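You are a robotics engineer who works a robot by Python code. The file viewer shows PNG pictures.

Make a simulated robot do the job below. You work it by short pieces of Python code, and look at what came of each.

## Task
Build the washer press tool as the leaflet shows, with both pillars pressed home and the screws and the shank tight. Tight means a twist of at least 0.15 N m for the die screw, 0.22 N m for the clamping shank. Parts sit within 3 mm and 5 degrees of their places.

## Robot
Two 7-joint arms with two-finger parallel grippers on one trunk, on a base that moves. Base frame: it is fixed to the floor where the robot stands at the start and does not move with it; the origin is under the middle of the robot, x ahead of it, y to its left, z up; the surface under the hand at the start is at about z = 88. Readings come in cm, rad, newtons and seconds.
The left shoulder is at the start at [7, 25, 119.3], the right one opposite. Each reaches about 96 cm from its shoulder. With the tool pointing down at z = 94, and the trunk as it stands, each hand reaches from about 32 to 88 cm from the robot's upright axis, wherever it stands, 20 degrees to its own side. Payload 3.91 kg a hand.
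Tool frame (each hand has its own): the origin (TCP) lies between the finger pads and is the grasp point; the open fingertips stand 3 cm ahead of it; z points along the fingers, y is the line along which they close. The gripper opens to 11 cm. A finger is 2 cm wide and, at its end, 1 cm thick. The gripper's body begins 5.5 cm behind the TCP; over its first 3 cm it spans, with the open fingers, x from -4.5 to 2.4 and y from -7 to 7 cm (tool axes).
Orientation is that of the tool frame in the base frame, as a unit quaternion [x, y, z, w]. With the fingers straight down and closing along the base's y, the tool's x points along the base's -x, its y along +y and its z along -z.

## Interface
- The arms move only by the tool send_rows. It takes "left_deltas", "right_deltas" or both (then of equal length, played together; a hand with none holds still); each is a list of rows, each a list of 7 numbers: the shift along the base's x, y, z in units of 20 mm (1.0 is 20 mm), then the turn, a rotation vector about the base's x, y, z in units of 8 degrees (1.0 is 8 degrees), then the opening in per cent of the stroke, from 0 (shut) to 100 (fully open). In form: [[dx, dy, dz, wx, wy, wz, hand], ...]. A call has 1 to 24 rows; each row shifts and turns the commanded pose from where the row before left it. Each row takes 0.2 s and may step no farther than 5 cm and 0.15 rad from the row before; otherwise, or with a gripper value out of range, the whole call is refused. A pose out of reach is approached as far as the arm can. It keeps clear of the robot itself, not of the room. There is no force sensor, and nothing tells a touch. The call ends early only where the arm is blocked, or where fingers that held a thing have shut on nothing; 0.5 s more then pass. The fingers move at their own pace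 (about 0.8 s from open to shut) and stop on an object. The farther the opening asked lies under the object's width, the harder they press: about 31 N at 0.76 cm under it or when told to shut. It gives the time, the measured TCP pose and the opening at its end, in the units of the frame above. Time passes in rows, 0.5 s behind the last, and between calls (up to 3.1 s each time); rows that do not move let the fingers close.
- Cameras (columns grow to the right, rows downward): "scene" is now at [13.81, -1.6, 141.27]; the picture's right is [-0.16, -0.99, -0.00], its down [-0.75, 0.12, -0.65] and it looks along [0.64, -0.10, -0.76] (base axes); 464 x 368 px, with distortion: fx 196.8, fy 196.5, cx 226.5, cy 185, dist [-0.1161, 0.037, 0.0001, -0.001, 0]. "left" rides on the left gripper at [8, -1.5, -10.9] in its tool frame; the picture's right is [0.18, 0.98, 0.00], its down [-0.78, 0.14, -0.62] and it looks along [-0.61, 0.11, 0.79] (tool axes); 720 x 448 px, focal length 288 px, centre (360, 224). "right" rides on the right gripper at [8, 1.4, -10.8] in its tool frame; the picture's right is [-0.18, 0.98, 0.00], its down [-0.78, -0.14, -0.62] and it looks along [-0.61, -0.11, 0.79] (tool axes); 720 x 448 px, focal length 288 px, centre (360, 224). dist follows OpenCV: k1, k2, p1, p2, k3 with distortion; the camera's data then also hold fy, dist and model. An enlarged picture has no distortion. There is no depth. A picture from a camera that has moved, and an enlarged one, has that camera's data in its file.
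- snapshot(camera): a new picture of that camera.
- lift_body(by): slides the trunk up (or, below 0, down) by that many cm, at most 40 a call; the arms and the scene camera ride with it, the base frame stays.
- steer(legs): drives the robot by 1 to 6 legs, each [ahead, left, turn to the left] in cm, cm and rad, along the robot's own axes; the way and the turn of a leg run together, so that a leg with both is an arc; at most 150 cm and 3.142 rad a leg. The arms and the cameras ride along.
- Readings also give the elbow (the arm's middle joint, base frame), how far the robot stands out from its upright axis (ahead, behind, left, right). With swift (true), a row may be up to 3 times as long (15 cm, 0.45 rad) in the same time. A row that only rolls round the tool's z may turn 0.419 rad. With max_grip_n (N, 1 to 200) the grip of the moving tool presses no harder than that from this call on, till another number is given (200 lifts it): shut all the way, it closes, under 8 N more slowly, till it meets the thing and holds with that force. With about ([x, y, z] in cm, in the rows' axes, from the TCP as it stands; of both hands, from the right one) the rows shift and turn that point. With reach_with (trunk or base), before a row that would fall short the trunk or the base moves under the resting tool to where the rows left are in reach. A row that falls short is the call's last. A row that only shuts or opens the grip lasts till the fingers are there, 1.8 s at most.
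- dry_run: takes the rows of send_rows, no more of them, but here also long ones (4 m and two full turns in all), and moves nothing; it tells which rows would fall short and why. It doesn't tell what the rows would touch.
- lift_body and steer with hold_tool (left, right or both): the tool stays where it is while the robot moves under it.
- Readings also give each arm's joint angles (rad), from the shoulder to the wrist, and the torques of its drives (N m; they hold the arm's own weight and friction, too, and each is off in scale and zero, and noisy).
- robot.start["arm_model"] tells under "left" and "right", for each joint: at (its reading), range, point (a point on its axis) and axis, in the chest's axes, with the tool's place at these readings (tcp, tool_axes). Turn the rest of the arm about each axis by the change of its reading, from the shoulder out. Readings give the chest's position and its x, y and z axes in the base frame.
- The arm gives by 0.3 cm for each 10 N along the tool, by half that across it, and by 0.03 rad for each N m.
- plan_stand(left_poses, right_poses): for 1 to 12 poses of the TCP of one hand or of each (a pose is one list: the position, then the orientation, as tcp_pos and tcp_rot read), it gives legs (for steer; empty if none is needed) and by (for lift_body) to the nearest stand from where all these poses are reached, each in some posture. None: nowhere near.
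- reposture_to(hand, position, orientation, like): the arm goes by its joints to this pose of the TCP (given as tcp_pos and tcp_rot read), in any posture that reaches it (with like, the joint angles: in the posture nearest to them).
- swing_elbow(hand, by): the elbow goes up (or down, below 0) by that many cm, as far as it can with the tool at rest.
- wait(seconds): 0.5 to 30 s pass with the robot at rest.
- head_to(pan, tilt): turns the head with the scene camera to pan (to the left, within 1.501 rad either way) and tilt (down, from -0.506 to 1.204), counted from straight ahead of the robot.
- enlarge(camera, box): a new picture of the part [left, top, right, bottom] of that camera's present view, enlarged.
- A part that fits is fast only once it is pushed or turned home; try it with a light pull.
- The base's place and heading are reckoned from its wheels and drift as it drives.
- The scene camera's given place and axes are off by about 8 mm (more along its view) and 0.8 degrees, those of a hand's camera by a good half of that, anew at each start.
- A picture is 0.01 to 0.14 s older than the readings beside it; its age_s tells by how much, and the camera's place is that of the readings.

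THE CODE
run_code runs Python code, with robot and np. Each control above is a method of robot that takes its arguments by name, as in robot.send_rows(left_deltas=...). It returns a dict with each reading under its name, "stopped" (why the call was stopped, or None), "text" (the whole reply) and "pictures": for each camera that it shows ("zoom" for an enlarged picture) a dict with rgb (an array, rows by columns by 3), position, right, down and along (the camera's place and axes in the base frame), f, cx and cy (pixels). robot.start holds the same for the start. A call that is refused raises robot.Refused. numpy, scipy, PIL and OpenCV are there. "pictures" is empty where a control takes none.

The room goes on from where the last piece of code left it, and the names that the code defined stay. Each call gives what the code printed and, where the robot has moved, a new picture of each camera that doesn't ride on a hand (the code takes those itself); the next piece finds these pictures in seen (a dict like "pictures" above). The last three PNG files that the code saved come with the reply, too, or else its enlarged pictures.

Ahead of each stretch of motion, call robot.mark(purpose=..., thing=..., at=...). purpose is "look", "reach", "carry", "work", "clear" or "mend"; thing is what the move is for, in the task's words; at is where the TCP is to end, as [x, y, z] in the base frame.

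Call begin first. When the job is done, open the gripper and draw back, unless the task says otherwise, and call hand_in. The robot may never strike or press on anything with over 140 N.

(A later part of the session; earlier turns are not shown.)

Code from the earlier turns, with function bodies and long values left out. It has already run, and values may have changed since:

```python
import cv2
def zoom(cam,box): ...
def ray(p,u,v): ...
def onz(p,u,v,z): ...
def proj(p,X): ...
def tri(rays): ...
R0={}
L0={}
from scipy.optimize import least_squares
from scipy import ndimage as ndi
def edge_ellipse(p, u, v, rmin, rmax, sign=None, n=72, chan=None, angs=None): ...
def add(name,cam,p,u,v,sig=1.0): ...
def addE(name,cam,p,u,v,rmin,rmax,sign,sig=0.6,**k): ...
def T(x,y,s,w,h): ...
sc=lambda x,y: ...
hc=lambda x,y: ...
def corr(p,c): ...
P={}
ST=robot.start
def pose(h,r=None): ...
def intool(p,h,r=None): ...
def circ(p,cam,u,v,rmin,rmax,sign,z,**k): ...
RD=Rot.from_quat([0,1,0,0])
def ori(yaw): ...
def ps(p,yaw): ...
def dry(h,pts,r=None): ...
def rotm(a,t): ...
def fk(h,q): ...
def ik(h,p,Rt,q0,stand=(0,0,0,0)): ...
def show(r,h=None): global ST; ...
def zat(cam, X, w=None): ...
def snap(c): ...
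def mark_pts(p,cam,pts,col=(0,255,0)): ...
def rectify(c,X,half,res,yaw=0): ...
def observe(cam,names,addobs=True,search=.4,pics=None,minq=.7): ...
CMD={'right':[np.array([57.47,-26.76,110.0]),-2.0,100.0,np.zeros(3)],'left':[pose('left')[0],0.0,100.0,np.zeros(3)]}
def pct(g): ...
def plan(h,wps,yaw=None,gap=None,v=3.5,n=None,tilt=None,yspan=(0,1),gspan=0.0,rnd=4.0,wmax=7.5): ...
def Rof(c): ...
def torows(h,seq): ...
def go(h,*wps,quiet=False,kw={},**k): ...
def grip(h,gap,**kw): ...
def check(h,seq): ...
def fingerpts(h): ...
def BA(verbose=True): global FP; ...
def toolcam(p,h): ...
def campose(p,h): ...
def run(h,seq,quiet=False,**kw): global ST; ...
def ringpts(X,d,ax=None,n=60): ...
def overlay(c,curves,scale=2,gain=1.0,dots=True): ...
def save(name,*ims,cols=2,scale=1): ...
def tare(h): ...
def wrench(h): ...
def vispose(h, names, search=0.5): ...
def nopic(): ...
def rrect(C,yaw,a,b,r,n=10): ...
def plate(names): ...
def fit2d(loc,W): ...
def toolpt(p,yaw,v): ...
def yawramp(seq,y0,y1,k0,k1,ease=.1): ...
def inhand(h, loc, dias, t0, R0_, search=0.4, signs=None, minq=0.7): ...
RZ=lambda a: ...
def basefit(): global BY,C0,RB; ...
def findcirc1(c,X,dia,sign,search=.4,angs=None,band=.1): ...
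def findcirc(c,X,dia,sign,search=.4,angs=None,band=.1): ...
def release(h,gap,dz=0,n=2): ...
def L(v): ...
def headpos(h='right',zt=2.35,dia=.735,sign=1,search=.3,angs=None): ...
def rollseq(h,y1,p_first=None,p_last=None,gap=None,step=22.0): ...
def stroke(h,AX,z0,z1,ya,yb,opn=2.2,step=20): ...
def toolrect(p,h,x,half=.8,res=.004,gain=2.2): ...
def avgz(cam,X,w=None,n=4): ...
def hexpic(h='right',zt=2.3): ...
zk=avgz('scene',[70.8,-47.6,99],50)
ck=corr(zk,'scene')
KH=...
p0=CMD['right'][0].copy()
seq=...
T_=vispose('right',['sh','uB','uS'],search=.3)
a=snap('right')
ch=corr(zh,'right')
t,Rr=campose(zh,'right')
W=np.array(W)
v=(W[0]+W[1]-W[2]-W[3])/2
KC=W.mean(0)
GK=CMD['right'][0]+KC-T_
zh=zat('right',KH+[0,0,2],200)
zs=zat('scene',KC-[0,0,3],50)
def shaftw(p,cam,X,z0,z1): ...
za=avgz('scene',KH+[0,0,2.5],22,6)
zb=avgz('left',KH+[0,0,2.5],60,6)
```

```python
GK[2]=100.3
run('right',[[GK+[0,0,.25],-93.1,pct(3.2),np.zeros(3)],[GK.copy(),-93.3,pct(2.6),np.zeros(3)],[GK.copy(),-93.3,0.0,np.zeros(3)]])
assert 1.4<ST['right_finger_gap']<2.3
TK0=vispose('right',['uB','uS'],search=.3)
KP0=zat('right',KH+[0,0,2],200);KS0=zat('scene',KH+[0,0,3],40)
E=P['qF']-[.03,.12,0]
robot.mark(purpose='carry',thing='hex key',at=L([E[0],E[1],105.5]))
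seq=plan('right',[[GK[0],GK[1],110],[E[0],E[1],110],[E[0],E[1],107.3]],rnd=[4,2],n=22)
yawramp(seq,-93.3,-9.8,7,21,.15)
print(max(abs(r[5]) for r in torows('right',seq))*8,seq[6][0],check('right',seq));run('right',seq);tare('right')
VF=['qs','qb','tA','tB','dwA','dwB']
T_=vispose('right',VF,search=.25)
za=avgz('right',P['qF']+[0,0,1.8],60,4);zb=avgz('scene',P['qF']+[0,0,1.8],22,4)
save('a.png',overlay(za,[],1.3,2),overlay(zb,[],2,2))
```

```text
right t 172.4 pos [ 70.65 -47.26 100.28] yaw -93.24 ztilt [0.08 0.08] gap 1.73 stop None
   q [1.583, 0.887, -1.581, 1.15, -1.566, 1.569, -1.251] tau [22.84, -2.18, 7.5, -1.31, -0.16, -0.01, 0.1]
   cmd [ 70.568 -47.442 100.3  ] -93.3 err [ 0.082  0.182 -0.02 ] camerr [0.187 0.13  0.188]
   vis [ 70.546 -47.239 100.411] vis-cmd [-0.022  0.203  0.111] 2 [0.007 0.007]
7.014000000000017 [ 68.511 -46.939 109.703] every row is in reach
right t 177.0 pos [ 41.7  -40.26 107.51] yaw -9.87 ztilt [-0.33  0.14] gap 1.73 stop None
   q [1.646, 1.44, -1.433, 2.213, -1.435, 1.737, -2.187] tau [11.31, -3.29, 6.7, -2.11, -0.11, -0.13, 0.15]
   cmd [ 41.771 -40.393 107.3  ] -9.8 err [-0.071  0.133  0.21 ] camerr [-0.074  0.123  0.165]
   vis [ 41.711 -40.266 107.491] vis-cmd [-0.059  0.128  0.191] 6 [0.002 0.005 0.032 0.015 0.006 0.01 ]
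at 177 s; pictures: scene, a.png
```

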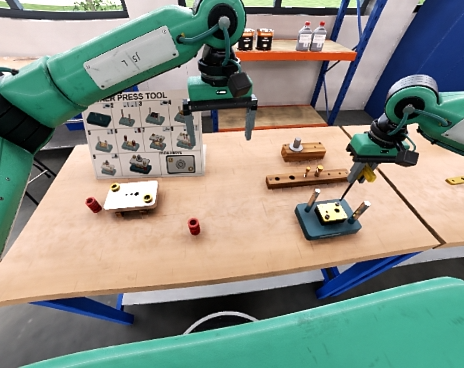

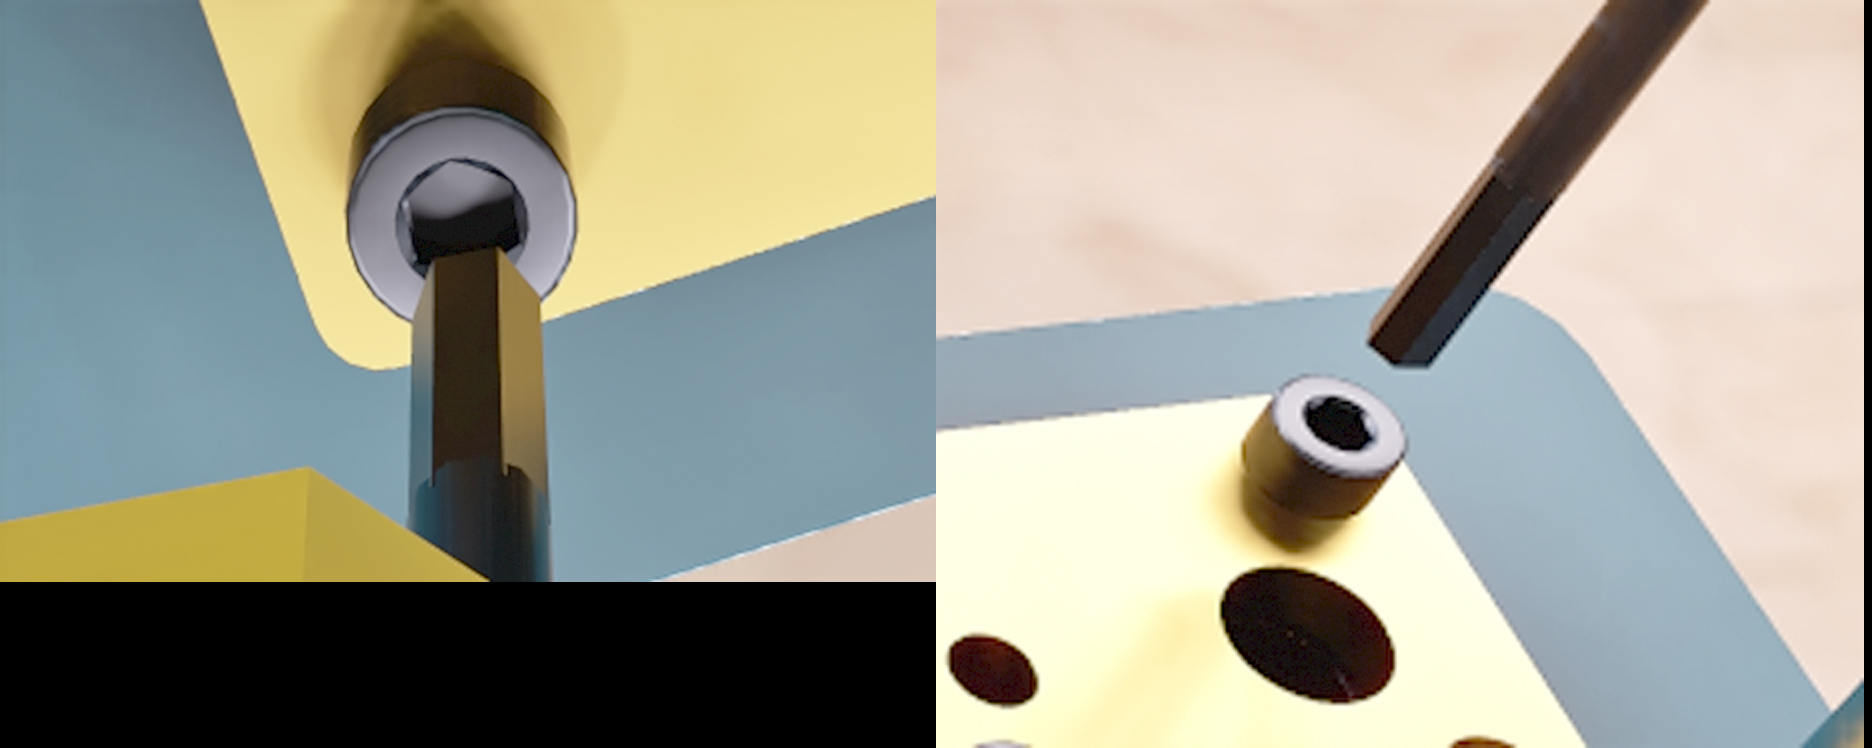

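```python
def shifted(p,cam,X,dia=.735,angs=None,search=.3):
    c=corr(p,cam);Xs,d,q=findcirc(c,X,dia,1,search=search,angs=angs);c['position']=c['position']-(Xs-X);print('   shift',cam,Xs-X,round(d,3),round(q,2));return c
SF=P['qF']+[0,0,.85];SN=P['qN']+[0,0,.83]
ca=shifted(za,'right',SF);cb=corr(zb,'scene')
Xs,d,q=findcirc(cb,SF,1.24,-1,search=.2);print(Xs-SF,d,q)
Xs2,d,q=findcirc(cb,P['qb'],1.67,1,search=.2);print(Xs2-P['qb'],d,q)
cb['position']=cb['position']-(Xs2-P['qb'])
t,Rr=campose(za,'right');Ta=t+ca['position']-corr(za,'right')['position']
hp=[(-90,(413,317)),(-30,(434,257)),(30,(498,246)),(90,(540,297))]
sp=[(150,(1367-936,345)),(90,(1393-936,366)),(30,(1430-936,366))]
def kp(x,a): return Ta+Rr.apply(x[:3]+x[3]*np.array([np.cos(np.radians(a+x[4])),np.sin(np.radians(a+x[4])),0]))
for sh_ in (0,-60):
    s=least_squares(lambda x:np.concatenate([proj(ca,kp(x,a))-hc(*xy) for a,xy in hp]+[proj(cb,kp(x,a+sh_))-sc(*xy) for a,xy in sp]),[0,0,12,.33,0]);print(s.x,s.fun.round(1),Ta+Rr.apply(s.x[:3])-SF)
def g2(im,g=2.2): return np.clip(255*(im/255.)**(1/g),0,255).astype(np.uint8)
zn=avgz('right',SN,60,4);cn=shifted(zn,'right',SN)
def hexov(c,X,ang,res=.003):
    im=g2(rectify(c,X,.75,res));m=(im.shape[0]-1)/2
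    for k in range(6):
        a=np.radians(ang+60*k);cv2.line(im,(int(m-.39/res*np.sin(a)),int(m-.39/res*np.cos(a))),(int(m-.55/res*np.sin(a)),int(m-.55/res*np.cos(a))),(0,255,0),1)
    return im
save('a.png',hexov(ca,SF,50.5),hexov(cb,SF,50.5),hexov(cn,SN,25.2),cols=3)
```

```text
shift right [-0.002 -0.007  0.   ] 0.741 0.76
[-0.021 -0.013  0.   ] 1.1977382914517034 0.8472222222222222
[-0.023 -0.023  0.   ] 1.6635394253656648 1.0
[ 0.019  0.088 11.616  0.325 -2.933] [  1.9  -0.4  -0.8   0.9  -3.5  -1.5  -3.4  -6.5   7.  -12.2  -7.8 -11.3 -12.3  -0.4] [-0.138  0.116  1.638]
[-0.053  0.079 11.749  0.343  0.764] [-0.6  0.2  0.5  0.4  0.7  0.5 -0.2 -0.7  0.1 -0.6  1.1  0.9 -0.3  1.1] [-0.069  0.095  1.505]
   shift right [-0.012 -0.064  0.   ] 0.677 0.81
at 177 s; pictures: a.png
```

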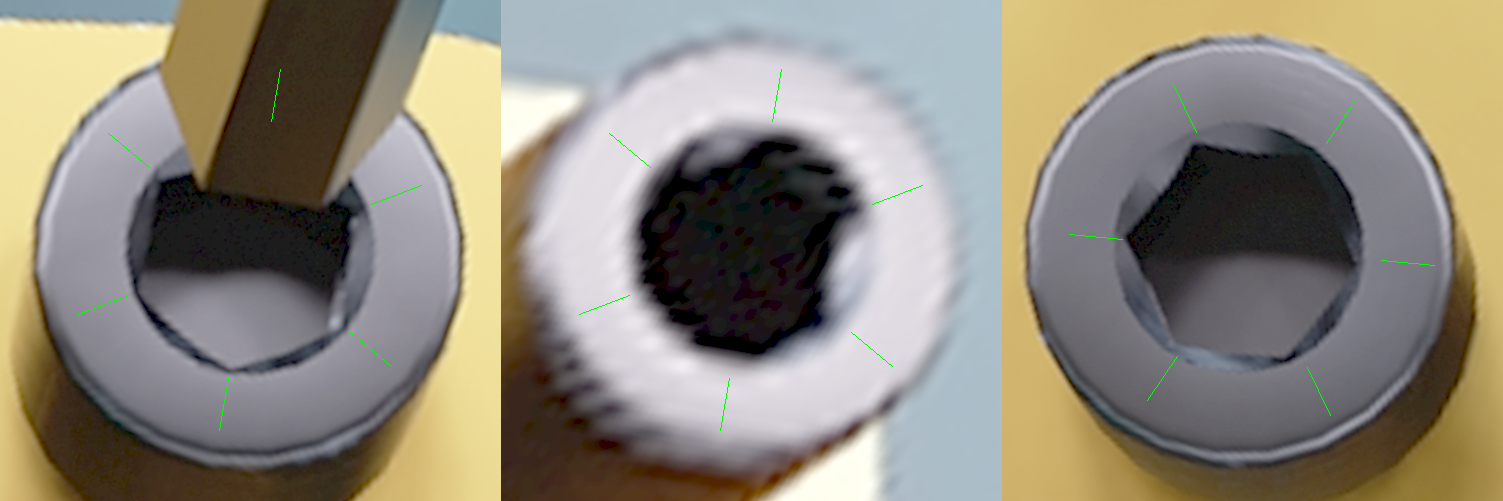

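```python
KT=np.array([-.053,.079,11.75]);KA=30.76
NF=['qs','qb','dwA','dwB']
def tipnow(Sx):
    T_=vispose('right',NF,search=.25);t,Rr=campose(snap('right'),'right');W=T_+Rr.apply(KT)
    ang=np.degrees(np.arctan2(*Rr.apply([np.cos(np.radians(KA)),np.sin(np.radians(KA)),0])[1::-1]))%60
    print('   tip - socket',W-Sx,'hex angle %.1f'%ang);return W,T_,Rr
def keypics(Sx,W,T_,Rr):
    za=avgz('right',Sx+[0,0,.3],60,2);zb=avgz('scene',Sx+[0,0,.3],22,3)
    hexp=[KT+.343*np.array([np.cos(a),np.sin(a),0]) for a in np.radians(KA+60*np.arange(6))]
    ca=toolcam(za,'right');cb=corr(zb,'scene')
    save('a.png',overlay(ca,[hexp,Rr.inv().apply(ringpts(Sx,.735,n=24)-T_),Rr.inv().apply(ringpts(Sx,1.22,n=24)-T_)],1.3,2),overlay(cb,[],2,2));return za,zb
W,T_,Rr=tipnow(SF)
tip_new=T_+RZ(31.4).apply(W-T_)
E=CMD['right'][0]+SF+[0,0,.35]-tip_new;print(E)
go('right',E,yaw=21.6,n=6)
W,T_,Rr=tipnow(SF);za,zb=keypics(SF,W,T_,Rr)
```

```text
vis [ 41.699 -40.263 107.524] vis-cmd [-0.071  0.13   0.224] 4 [0.004 0.002 0.003 0.005]
   tip - socket [-0.069  0.096  1.562] hex angle 19.5
[ 41.889 -40.493 106.088]
right t 178.7 pos [ 41.83 -40.31 106.16] yaw 21.90 ztilt [ 0.16 -0.2 ] gap 1.73 stop None
   q [1.639, 1.443, -1.47, 2.218, -1.47, 1.698, -2.744] tau [11.22, -3.29, 6.99, -2.15, -0.07, -0.14, 0.06]
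   cmd [ 41.889 -40.493 106.088] 21.6 err [-0.059  0.183  0.072] camerr [-0.     0.219  0.08 ]
   vis [ 41.902 -40.31  106.267] vis-cmd [0.014 0.184 0.179] 4 [0.007 0.004 0.009 0.005]
   tip - socket [0.141 0.021 0.306] hex angle 51.0
at 179 s; pictures: scene, a.png
```

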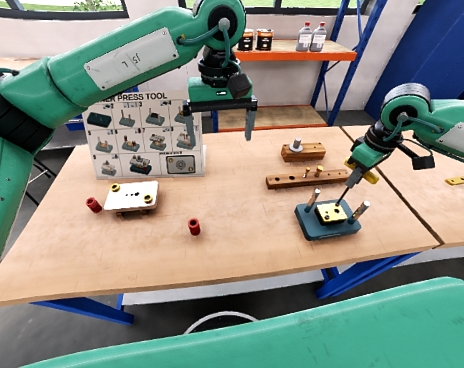

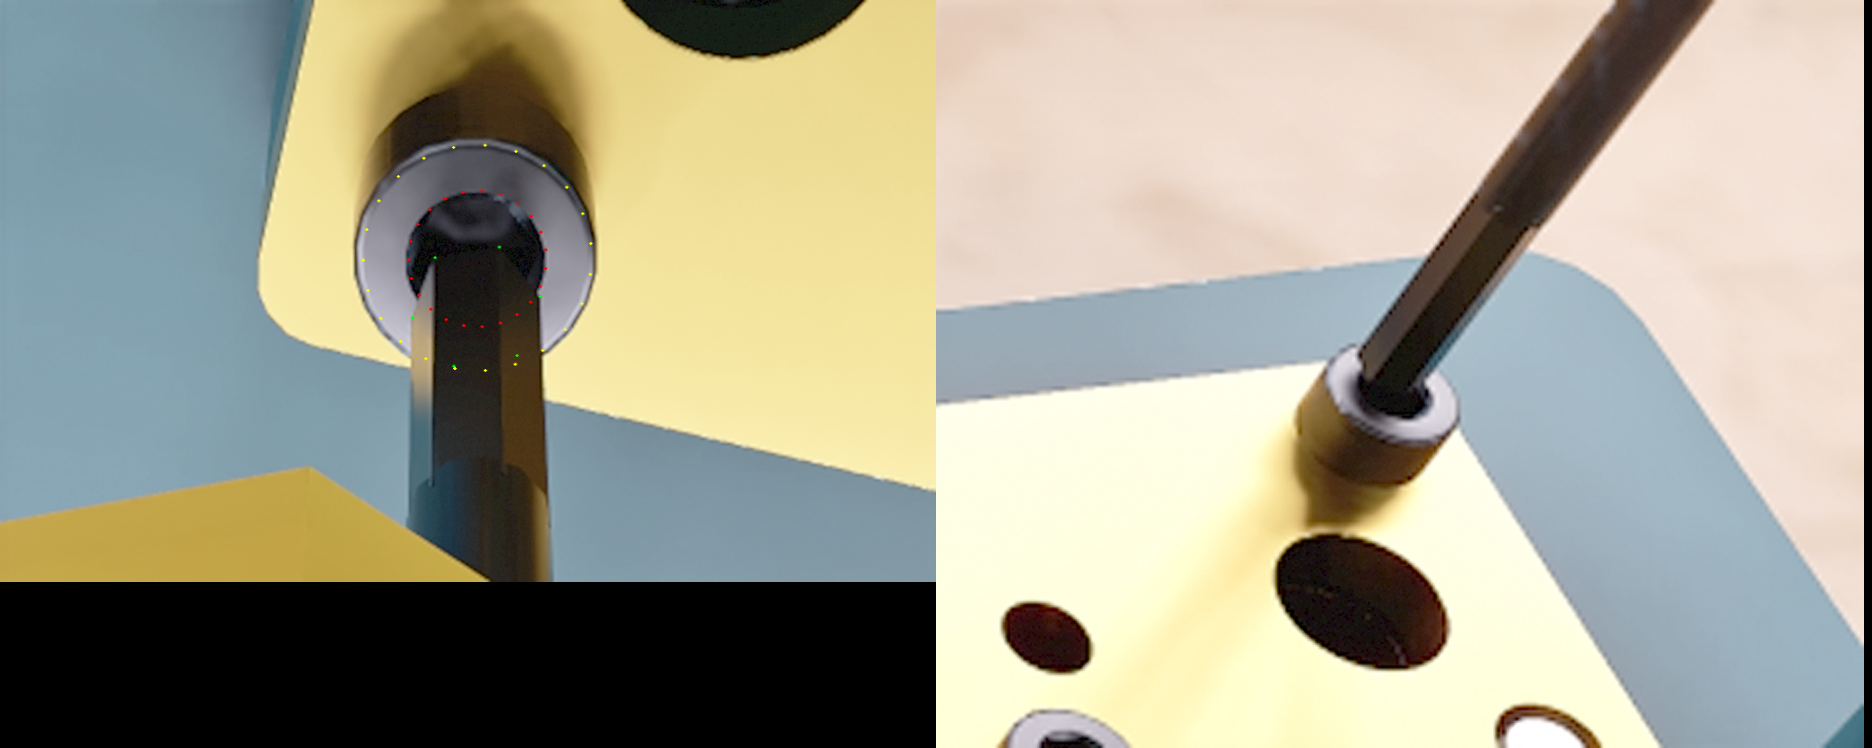

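```python
E=CMD['right'][0]+SF+[0,0,.12]-W
go('right',E,n=2)
W,T_,Rr=tipnow(SF);za,zb=keypics(SF,W,T_,Rr)
```

```text
right t 179.6 pos [ 41.75 -40.41 106.04] yaw 21.79 ztilt [0. 0.] gap 1.73 stop None
   q [1.635, 1.449, -1.471, 2.22, -1.468, 1.695, -2.742] tau [11.75, -3.4, 7.18, -1.43, -0.05, 0.06, 0.15]
   cmd [ 41.748 -40.515 105.902] 21.6 err [0.002 0.105 0.138] camerr [-0.025  0.17   0.095]
   vis [ 41.751 -40.34  106.039] vis-cmd [0.003 0.175 0.137] 4 [0.006 0.004 0.005 0.007]
   tip - socket [-0.037  0.037  0.078] hex angle 51.0
at 180 s; pictures: scene, a.png
```

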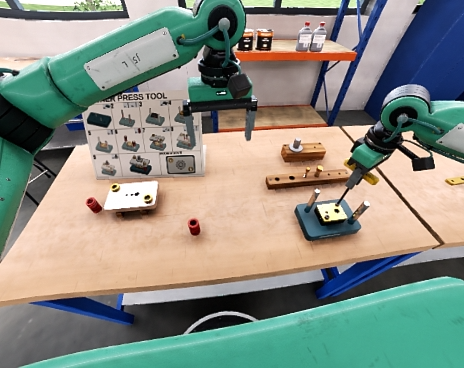

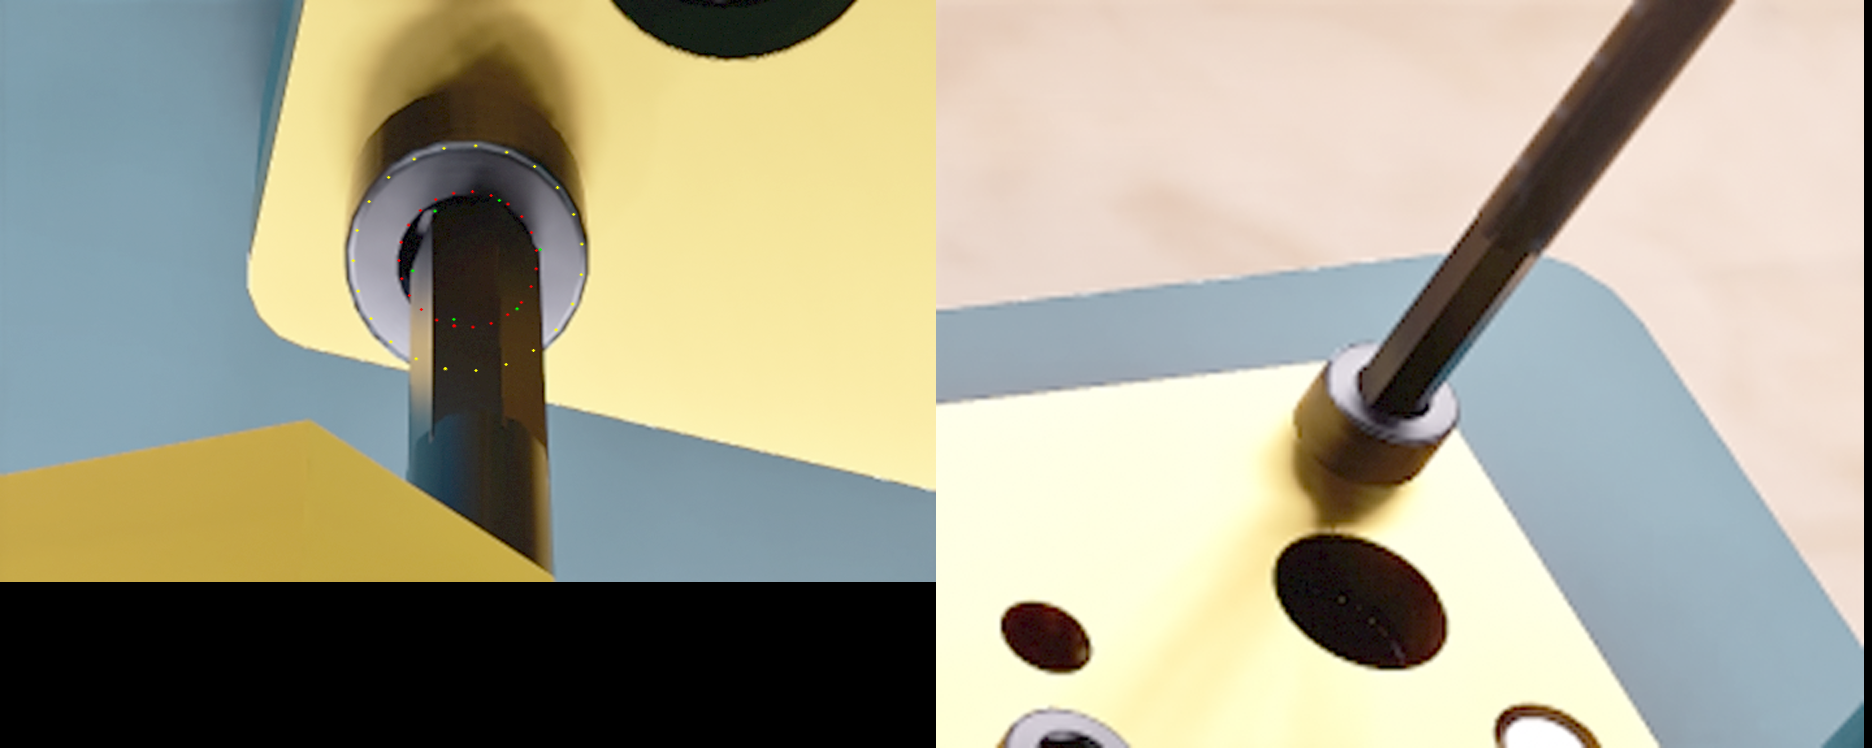

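```python
E=CMD['right'][0]+[.04,-.045,0];c=CMD['right']
robot.mark(purpose='work',thing='second die screw',at=L(E-[0,0,.6]))
run('right',[[E-[0,0,dz],c[1],0.0,c[3]] for dz in (.02,.15,.35,.6)])
F=wrench('right');W,T_,Rr=tipnow(SF);za,zb=keypics(SF,W,T_,Rr)
```

```text
right t 180.6 pos [ 41.75 -40.42 105.99] yaw 21.79 ztilt [ 0.02 -0.11] gap 1.73 stop None
   q [1.63, 1.449, -1.471, 2.218, -1.473, 1.693, -2.745] tau [6.76, -3.39, 3.13, -1.27, -0.16, -0.43, 0.05]
   cmd [ 41.788 -40.56  105.302] 21.6 err [-0.038  0.14   0.688] camerr [-0.086  0.291  0.73 ]
   load on hand [ 0.33 -0.69 12.72 -0.03  0.33 -0.1 ]
   vis [ 41.738 -40.341 106.007] vis-cmd [-0.05   0.219  0.705] 4 [0.006 0.002 0.007 0.004]
   tip - socket [-0.034 -0.005  0.046] hex angle 50.8
at 181 s; pictures: scene, a.png
```

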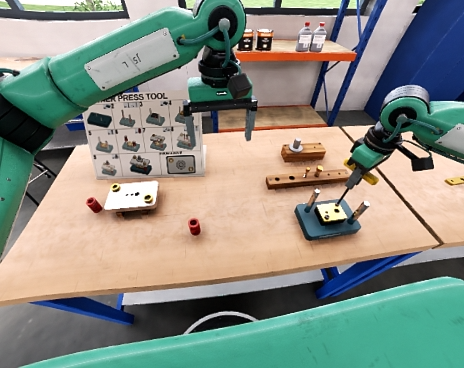

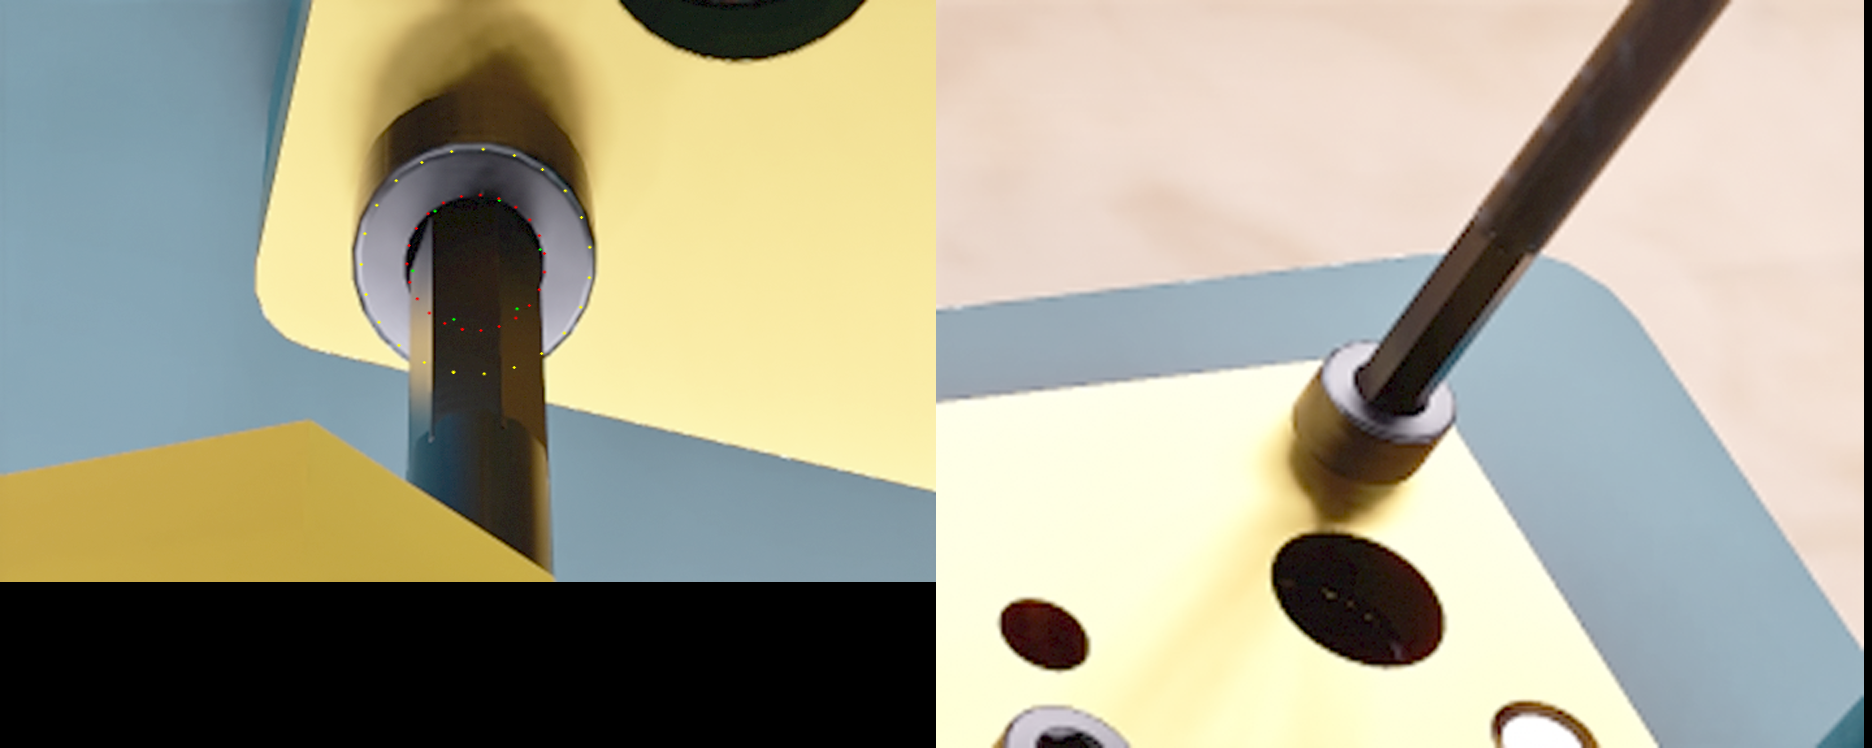

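```python
c=CMD['right'];E=c[0].copy();E[2]=105.76
run('right',[[E+d,c[1],0.0,c[3]] for d in np.array([[0,0,-.1],[.02,0,0],[.05,.005,0],[.08,.01,0]])])
F=wrench('right');W,T_,Rr=tipnow(SF);za,zb=keypics(SF,W,T_,Rr)
```

```text
right t 181.5 pos [ 41.75 -40.47 105.87] yaw 21.79 ztilt [-0.16  0.2 ] gap 1.73 stop None
   q [1.63, 1.449, -1.468, 2.217, -1.468, 1.695, -2.747] tau [10.73, -3.39, 6.64, -1.6, -0.28, -0.13, 0.15]
   cmd [ 41.868 -40.55  105.76 ] 21.6 err [-0.118  0.08   0.11 ] camerr [-0.145  0.183  0.381]
   load on hand [ 0.84 -0.69  1.2   0.25  0.28 -0.  ]
   vis [ 41.783 -40.373 106.019] vis-cmd [-0.085  0.177  0.259] 4 [0.007 0.003 0.005 0.005]
   tip - socket [-0.027 -0.002  0.058] hex angle 51.0
at 182 s; pictures: scene, a.png
```

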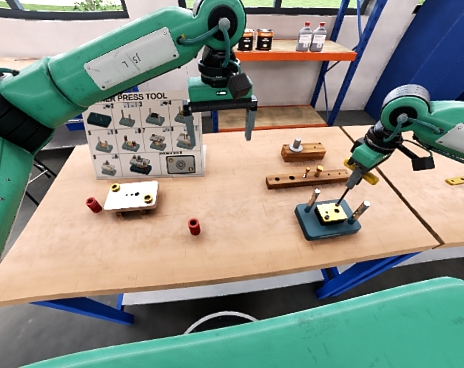

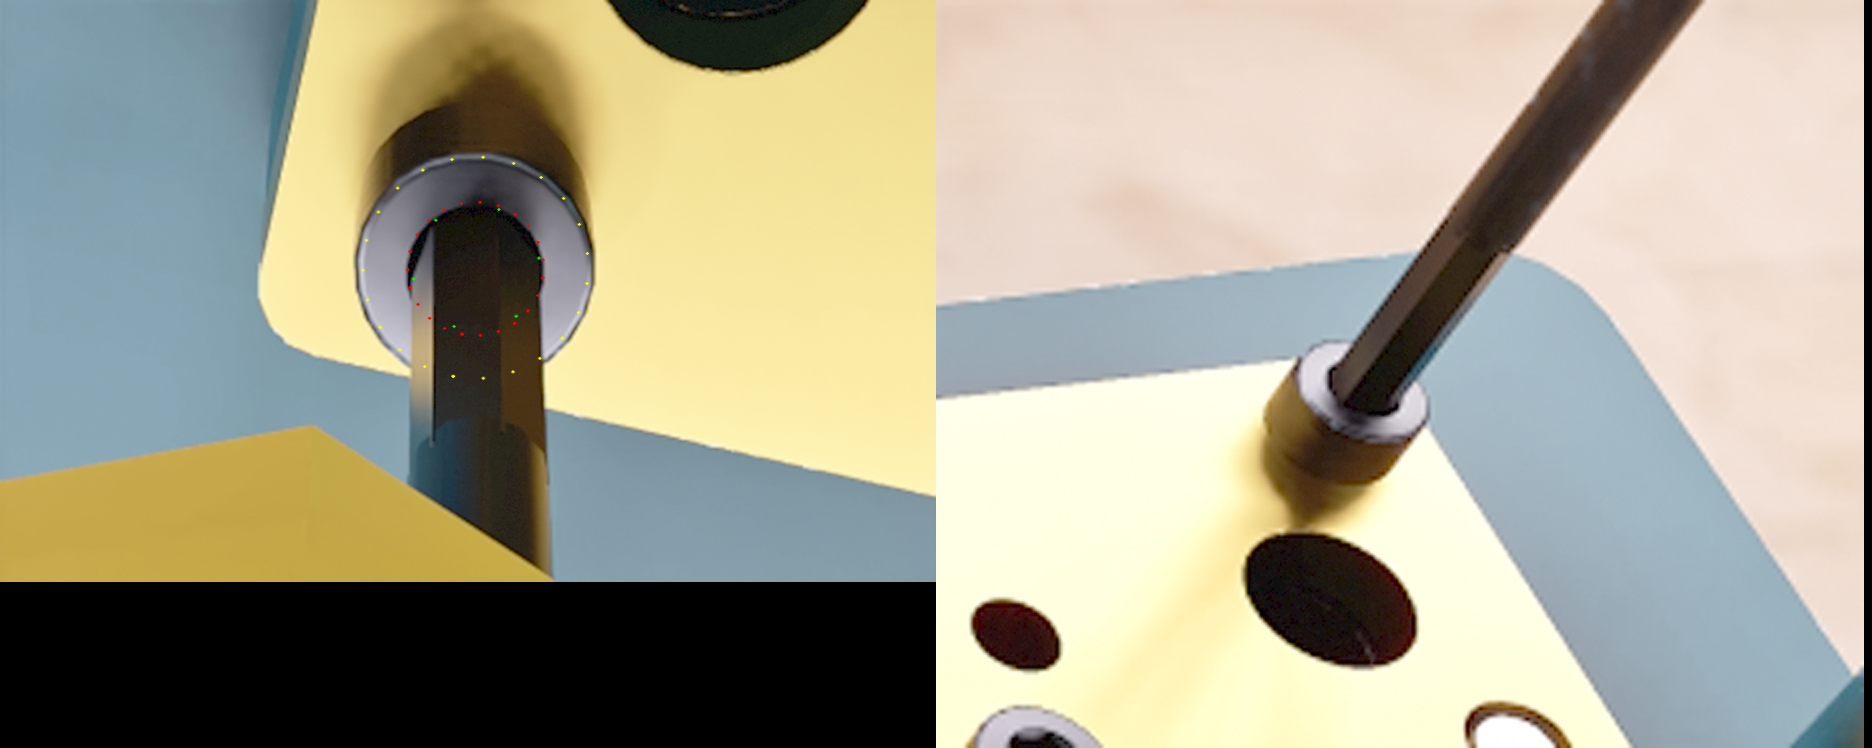

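```python
c=CMD['right'];E=c[0].copy();E[2]=105.70
run('right',[[E.copy(),y,0.0,c[3]] for y in (23.5,25,23,21,19,17.5)])
F=wrench('right');W,T_,Rr=tipnow(SF);za,zb=keypics(SF,W,T_,Rr)
```

```text
right t 183.2 pos [ 41.75 -40.43 105.87] yaw 17.83 ztilt [-0.32 -0.17] gap 1.73 stop None
   q [1.621, 1.445, -1.459, 2.215, -1.47, 1.698, -2.676] tau [10.29, -3.26, 6.49, -1.84, -0.24, -0.23, 0.05]
   cmd [ 41.868 -40.55  105.7  ] 17.5 err [-0.118  0.12   0.17 ] camerr [-0.066  0.264  0.278]
   load on hand [ 0.34  0.08  2.06  0.02  0.23 -0.1 ]
   vis [ 41.807 -40.363 106.001] vis-cmd [-0.06   0.186  0.301] 4 [0.007 0.001 0.007 0.002]
   tip - socket [-0.028 -0.002  0.04 ] hex angle 46.9
at 183 s; pictures: scene, a.png
```

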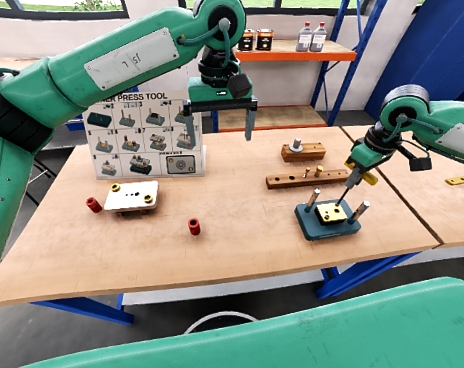

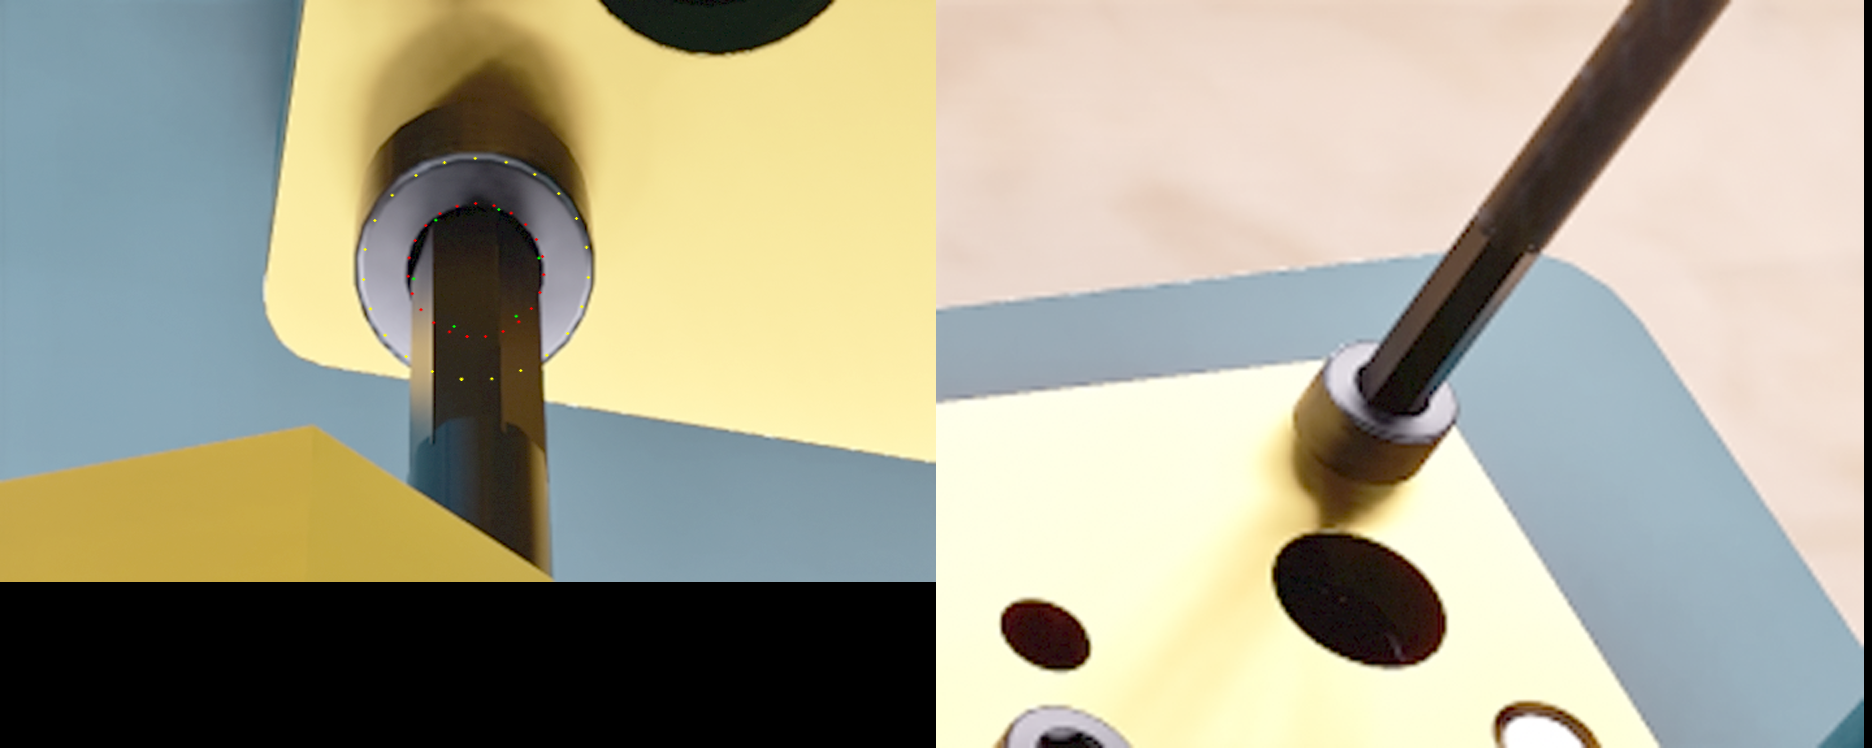

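```python
def keyturn(KAX,z,dy,n):
    c=CMD['right'];seq=[]
    for k in range(1,n+1):
        y=c[1]+dy*k/n;p=KAX-ori(y).apply([KT[0],KT[1],0]);p[2]=z;seq.append([p,y,0.0,c[3]])
    run('right',seq,quiet=True)
    t,Rr=pose('right');yaw=np.degrees(np.arctan2(*(Rr*RD.inv()).apply([1,0,0])[1::-1]));lag=(yaw-CMD['right'][1]+180)%360-180
    print('yaw %.1f lag %.2f tau7 %.2f gap %.2f'%(CMD['right'][1],lag,ST['right_joint torques'][6],ST['right_finger_gap']))
    return lag,ST['right_joint torques'][6],ST['right_finger_gap']
KAX=np.array([41.77,-40.54,0])+ori(21.6).apply([KT[0],KT[1],0])
for k in range(4):
    lag,t7,g=keyturn(KAX,105.62,-15,3);W,T_,Rr=tipnow(SF)
    if t7>.3 or g>1.82 or W[2]-SF[2]<-.1: break
za,zb=keypics(SF,W,T_,Rr)
```

```text
yaw 2.5 lag 0.14 tau7 0.14 gap 1.73
   vis [ 41.727 -40.341 105.988] vis-cmd [-0.013  0.188  0.368] 4 [0.005 0.003 0.007 0.006]
   tip - socket [-0.025  0.008  0.026] hex angle 31.8
yaw -12.5 lag 0.21 tau7 0.12 gap 1.73
   vis [ 41.734 -40.348 105.981] vis-cmd [0.013 0.165 0.361] 4 [0.003 0.001 0.002 0.001]
   tip - socket [-0.014  0.019  0.02 ] hex angle 17.0
yaw -27.5 lag 0.21 tau7 0.15 gap 1.73
   vis [ 41.702 -40.271 105.984] vis-cmd [-0.004  0.222  0.364] 4 [0.002 0.001 0.001 0.001]
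   tip - socket [-0.003  0.028  0.023] hex angle 1.9
yaw -42.5 lag 0.30 tau7 0.14 gap 1.73
   vis [ 41.746 -40.266 105.962] vis-cmd [0.048 0.204 0.342] 4 [0.002 0.002 0.003 0.005]
   tip - socket [0.012 0.031 0.001] hex angle 47.1
at 187 s; pictures: scene, a.png
```

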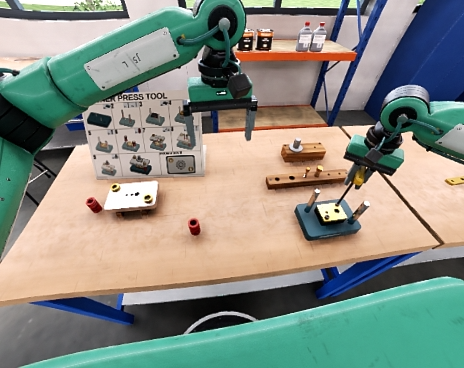

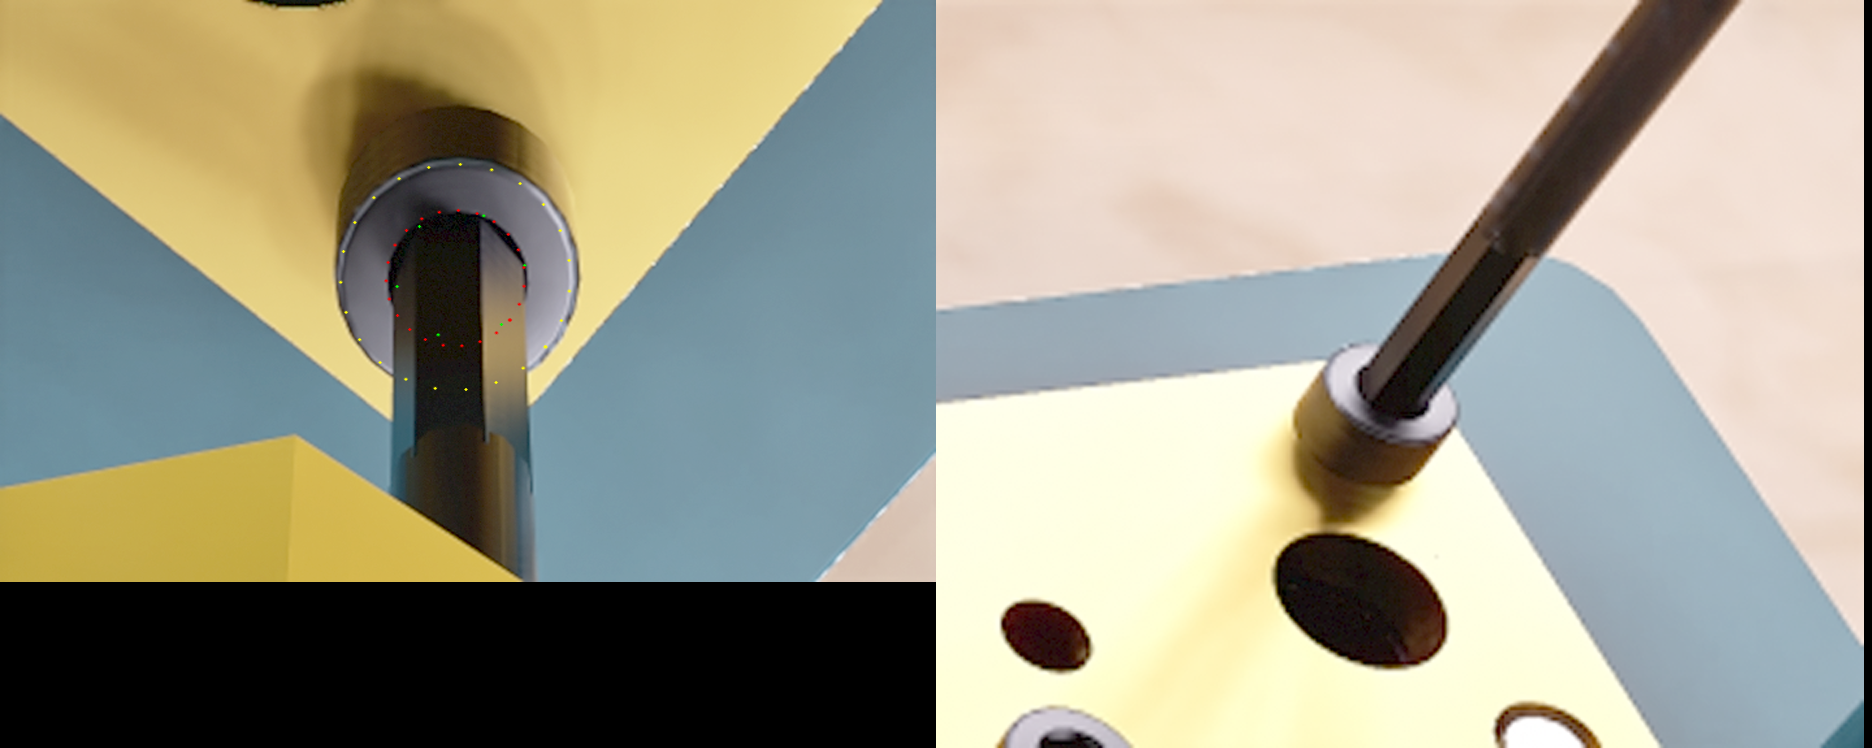

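```python
for k in range(12):
    lag,t7,g=keyturn(KAX,105.60-.007*k,-20,3);W,T_,Rr=tipnow(SF)
    if t7>.25 or g>1.82 or lag>.8 or W[2]-SF[2]<-.15: break
za,zb=keypics(SF,W,T_,Rr)
```

```text
yaw -62.5 lag 0.24 tau7 0.14 gap 1.73
   vis [ 41.666 -40.224 105.957] vis-cmd [-0.029  0.213  0.357] 4 [0.001 0.005 0.005 0.004]
   tip - socket [ 0.021  0.027 -0.003] hex angle 26.9
yaw -82.5 lag 0.37 tau7 0.17 gap 1.73
   vis [ 41.751 -40.197 105.951] vis-cmd [0.046 0.208 0.358] 4 [0.006 0.005 0.005 0.006]
   tip - socket [ 0.035  0.025 -0.01 ] hex angle 7.0
yaw -102.5 lag 0.16 tau7 0.10 gap 1.73
   vis [ 41.76  -40.182 105.737] vis-cmd [0.035 0.196 0.151] 4 [0.007 0.006 0.007 0.006]
   tip - socket [ 0.025  0.017 -0.224] hex angle 46.8
at 190 s; pictures: scene, a.png
```

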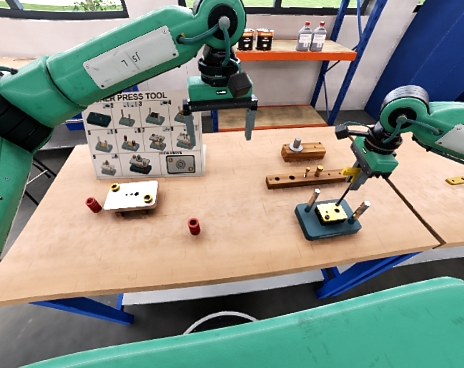

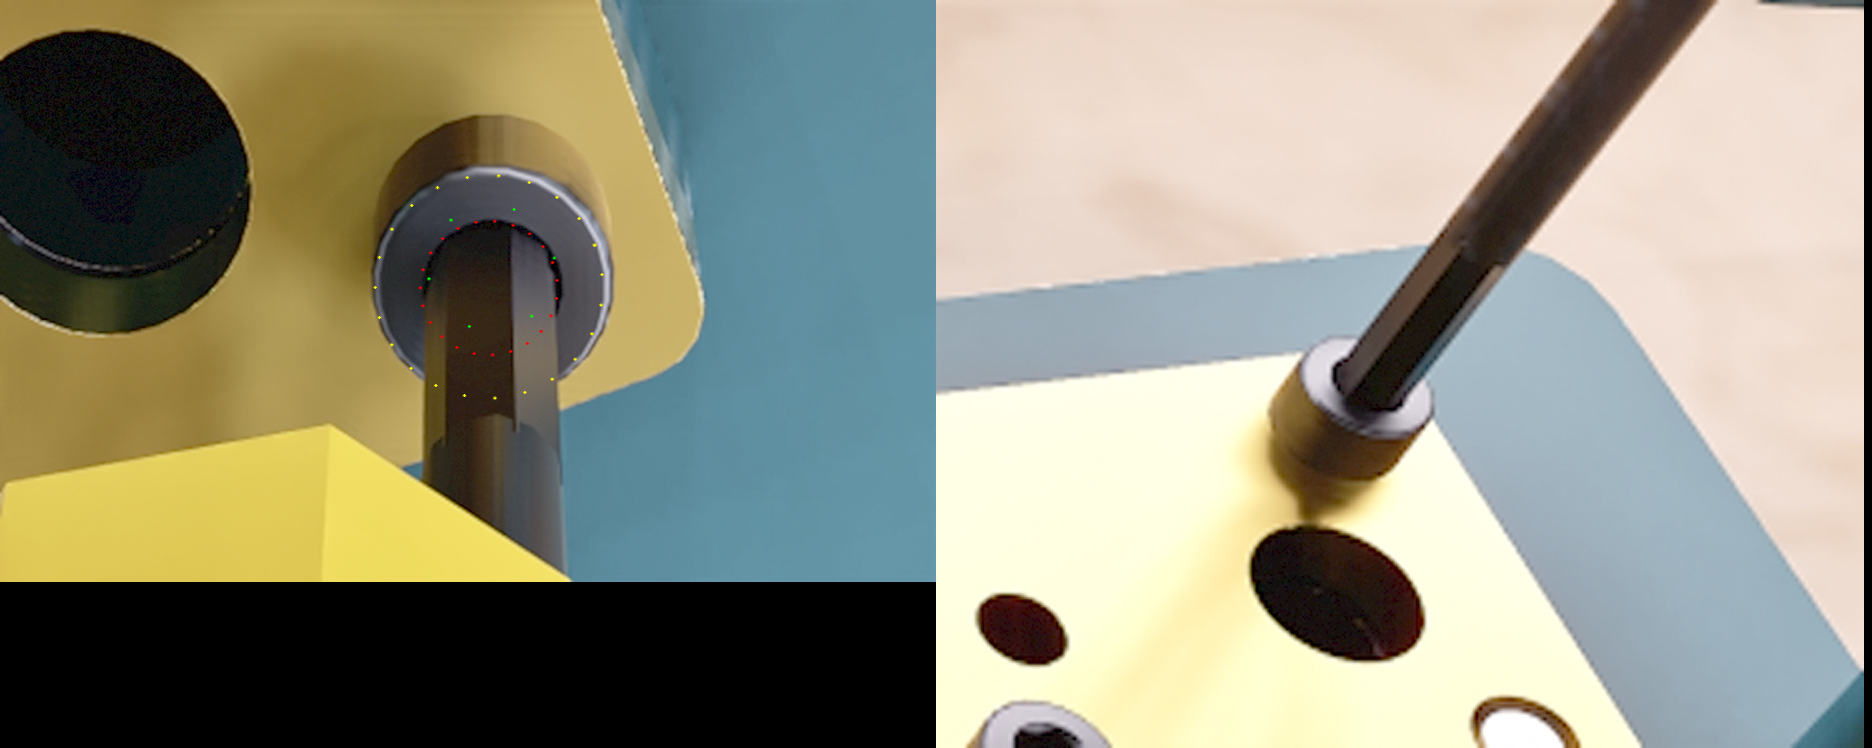

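```python
for k in range(14):
    lag,t7,g=keyturn(KAX,105.25,-12 if k else -6,2);W,T_,Rr=tipnow(SF)
    if t7>.25 or g>1.82 or lag>.8: break
F=wrench('right');za,zb=keypics(SF,W,T_,Rr)
```

```text
yaw -108.5 lag 0.43 tau7 0.18 gap 1.73
   vis [ 41.748 -40.196 105.576] vis-cmd [0.016 0.176 0.326] 4 [0.01  0.005 0.007 0.008]
   tip - socket [ 0.036  0.017 -0.385] hex angle 41.1
yaw -120.5 lag -0.01 tau7 0.16 gap 1.73
   vis [ 41.799 -40.238 105.527] vis-cmd [0.05  0.123 0.277] 3 [0.006 0.004 0.008]
   tip - socket [ 0.028 -0.01  -0.435] hex angle 28.8
yaw -132.5 lag 0.15 tau7 0.16 gap 1.73
   vis [ 41.799 -40.224 105.541] vis-cmd [0.031 0.13  0.291] 3 [0.004 0.013 0.016]
   tip - socket [ 0.038 -0.014 -0.42 ] hex angle 16.7
yaw -144.5 lag 0.50 tau7 0.29 gap 1.73
   vis [ 41.809 -40.183 105.405] vis-cmd [0.022 0.169 0.155] 2 [0.005 0.005]
   tip - socket [-0.008 -0.009 -0.556] hex angle 5.2
   load on hand [ 2.43 -2.4   2.2   0.38  0.12  0.14]
at 193 s; pictures: scene, a.png
```

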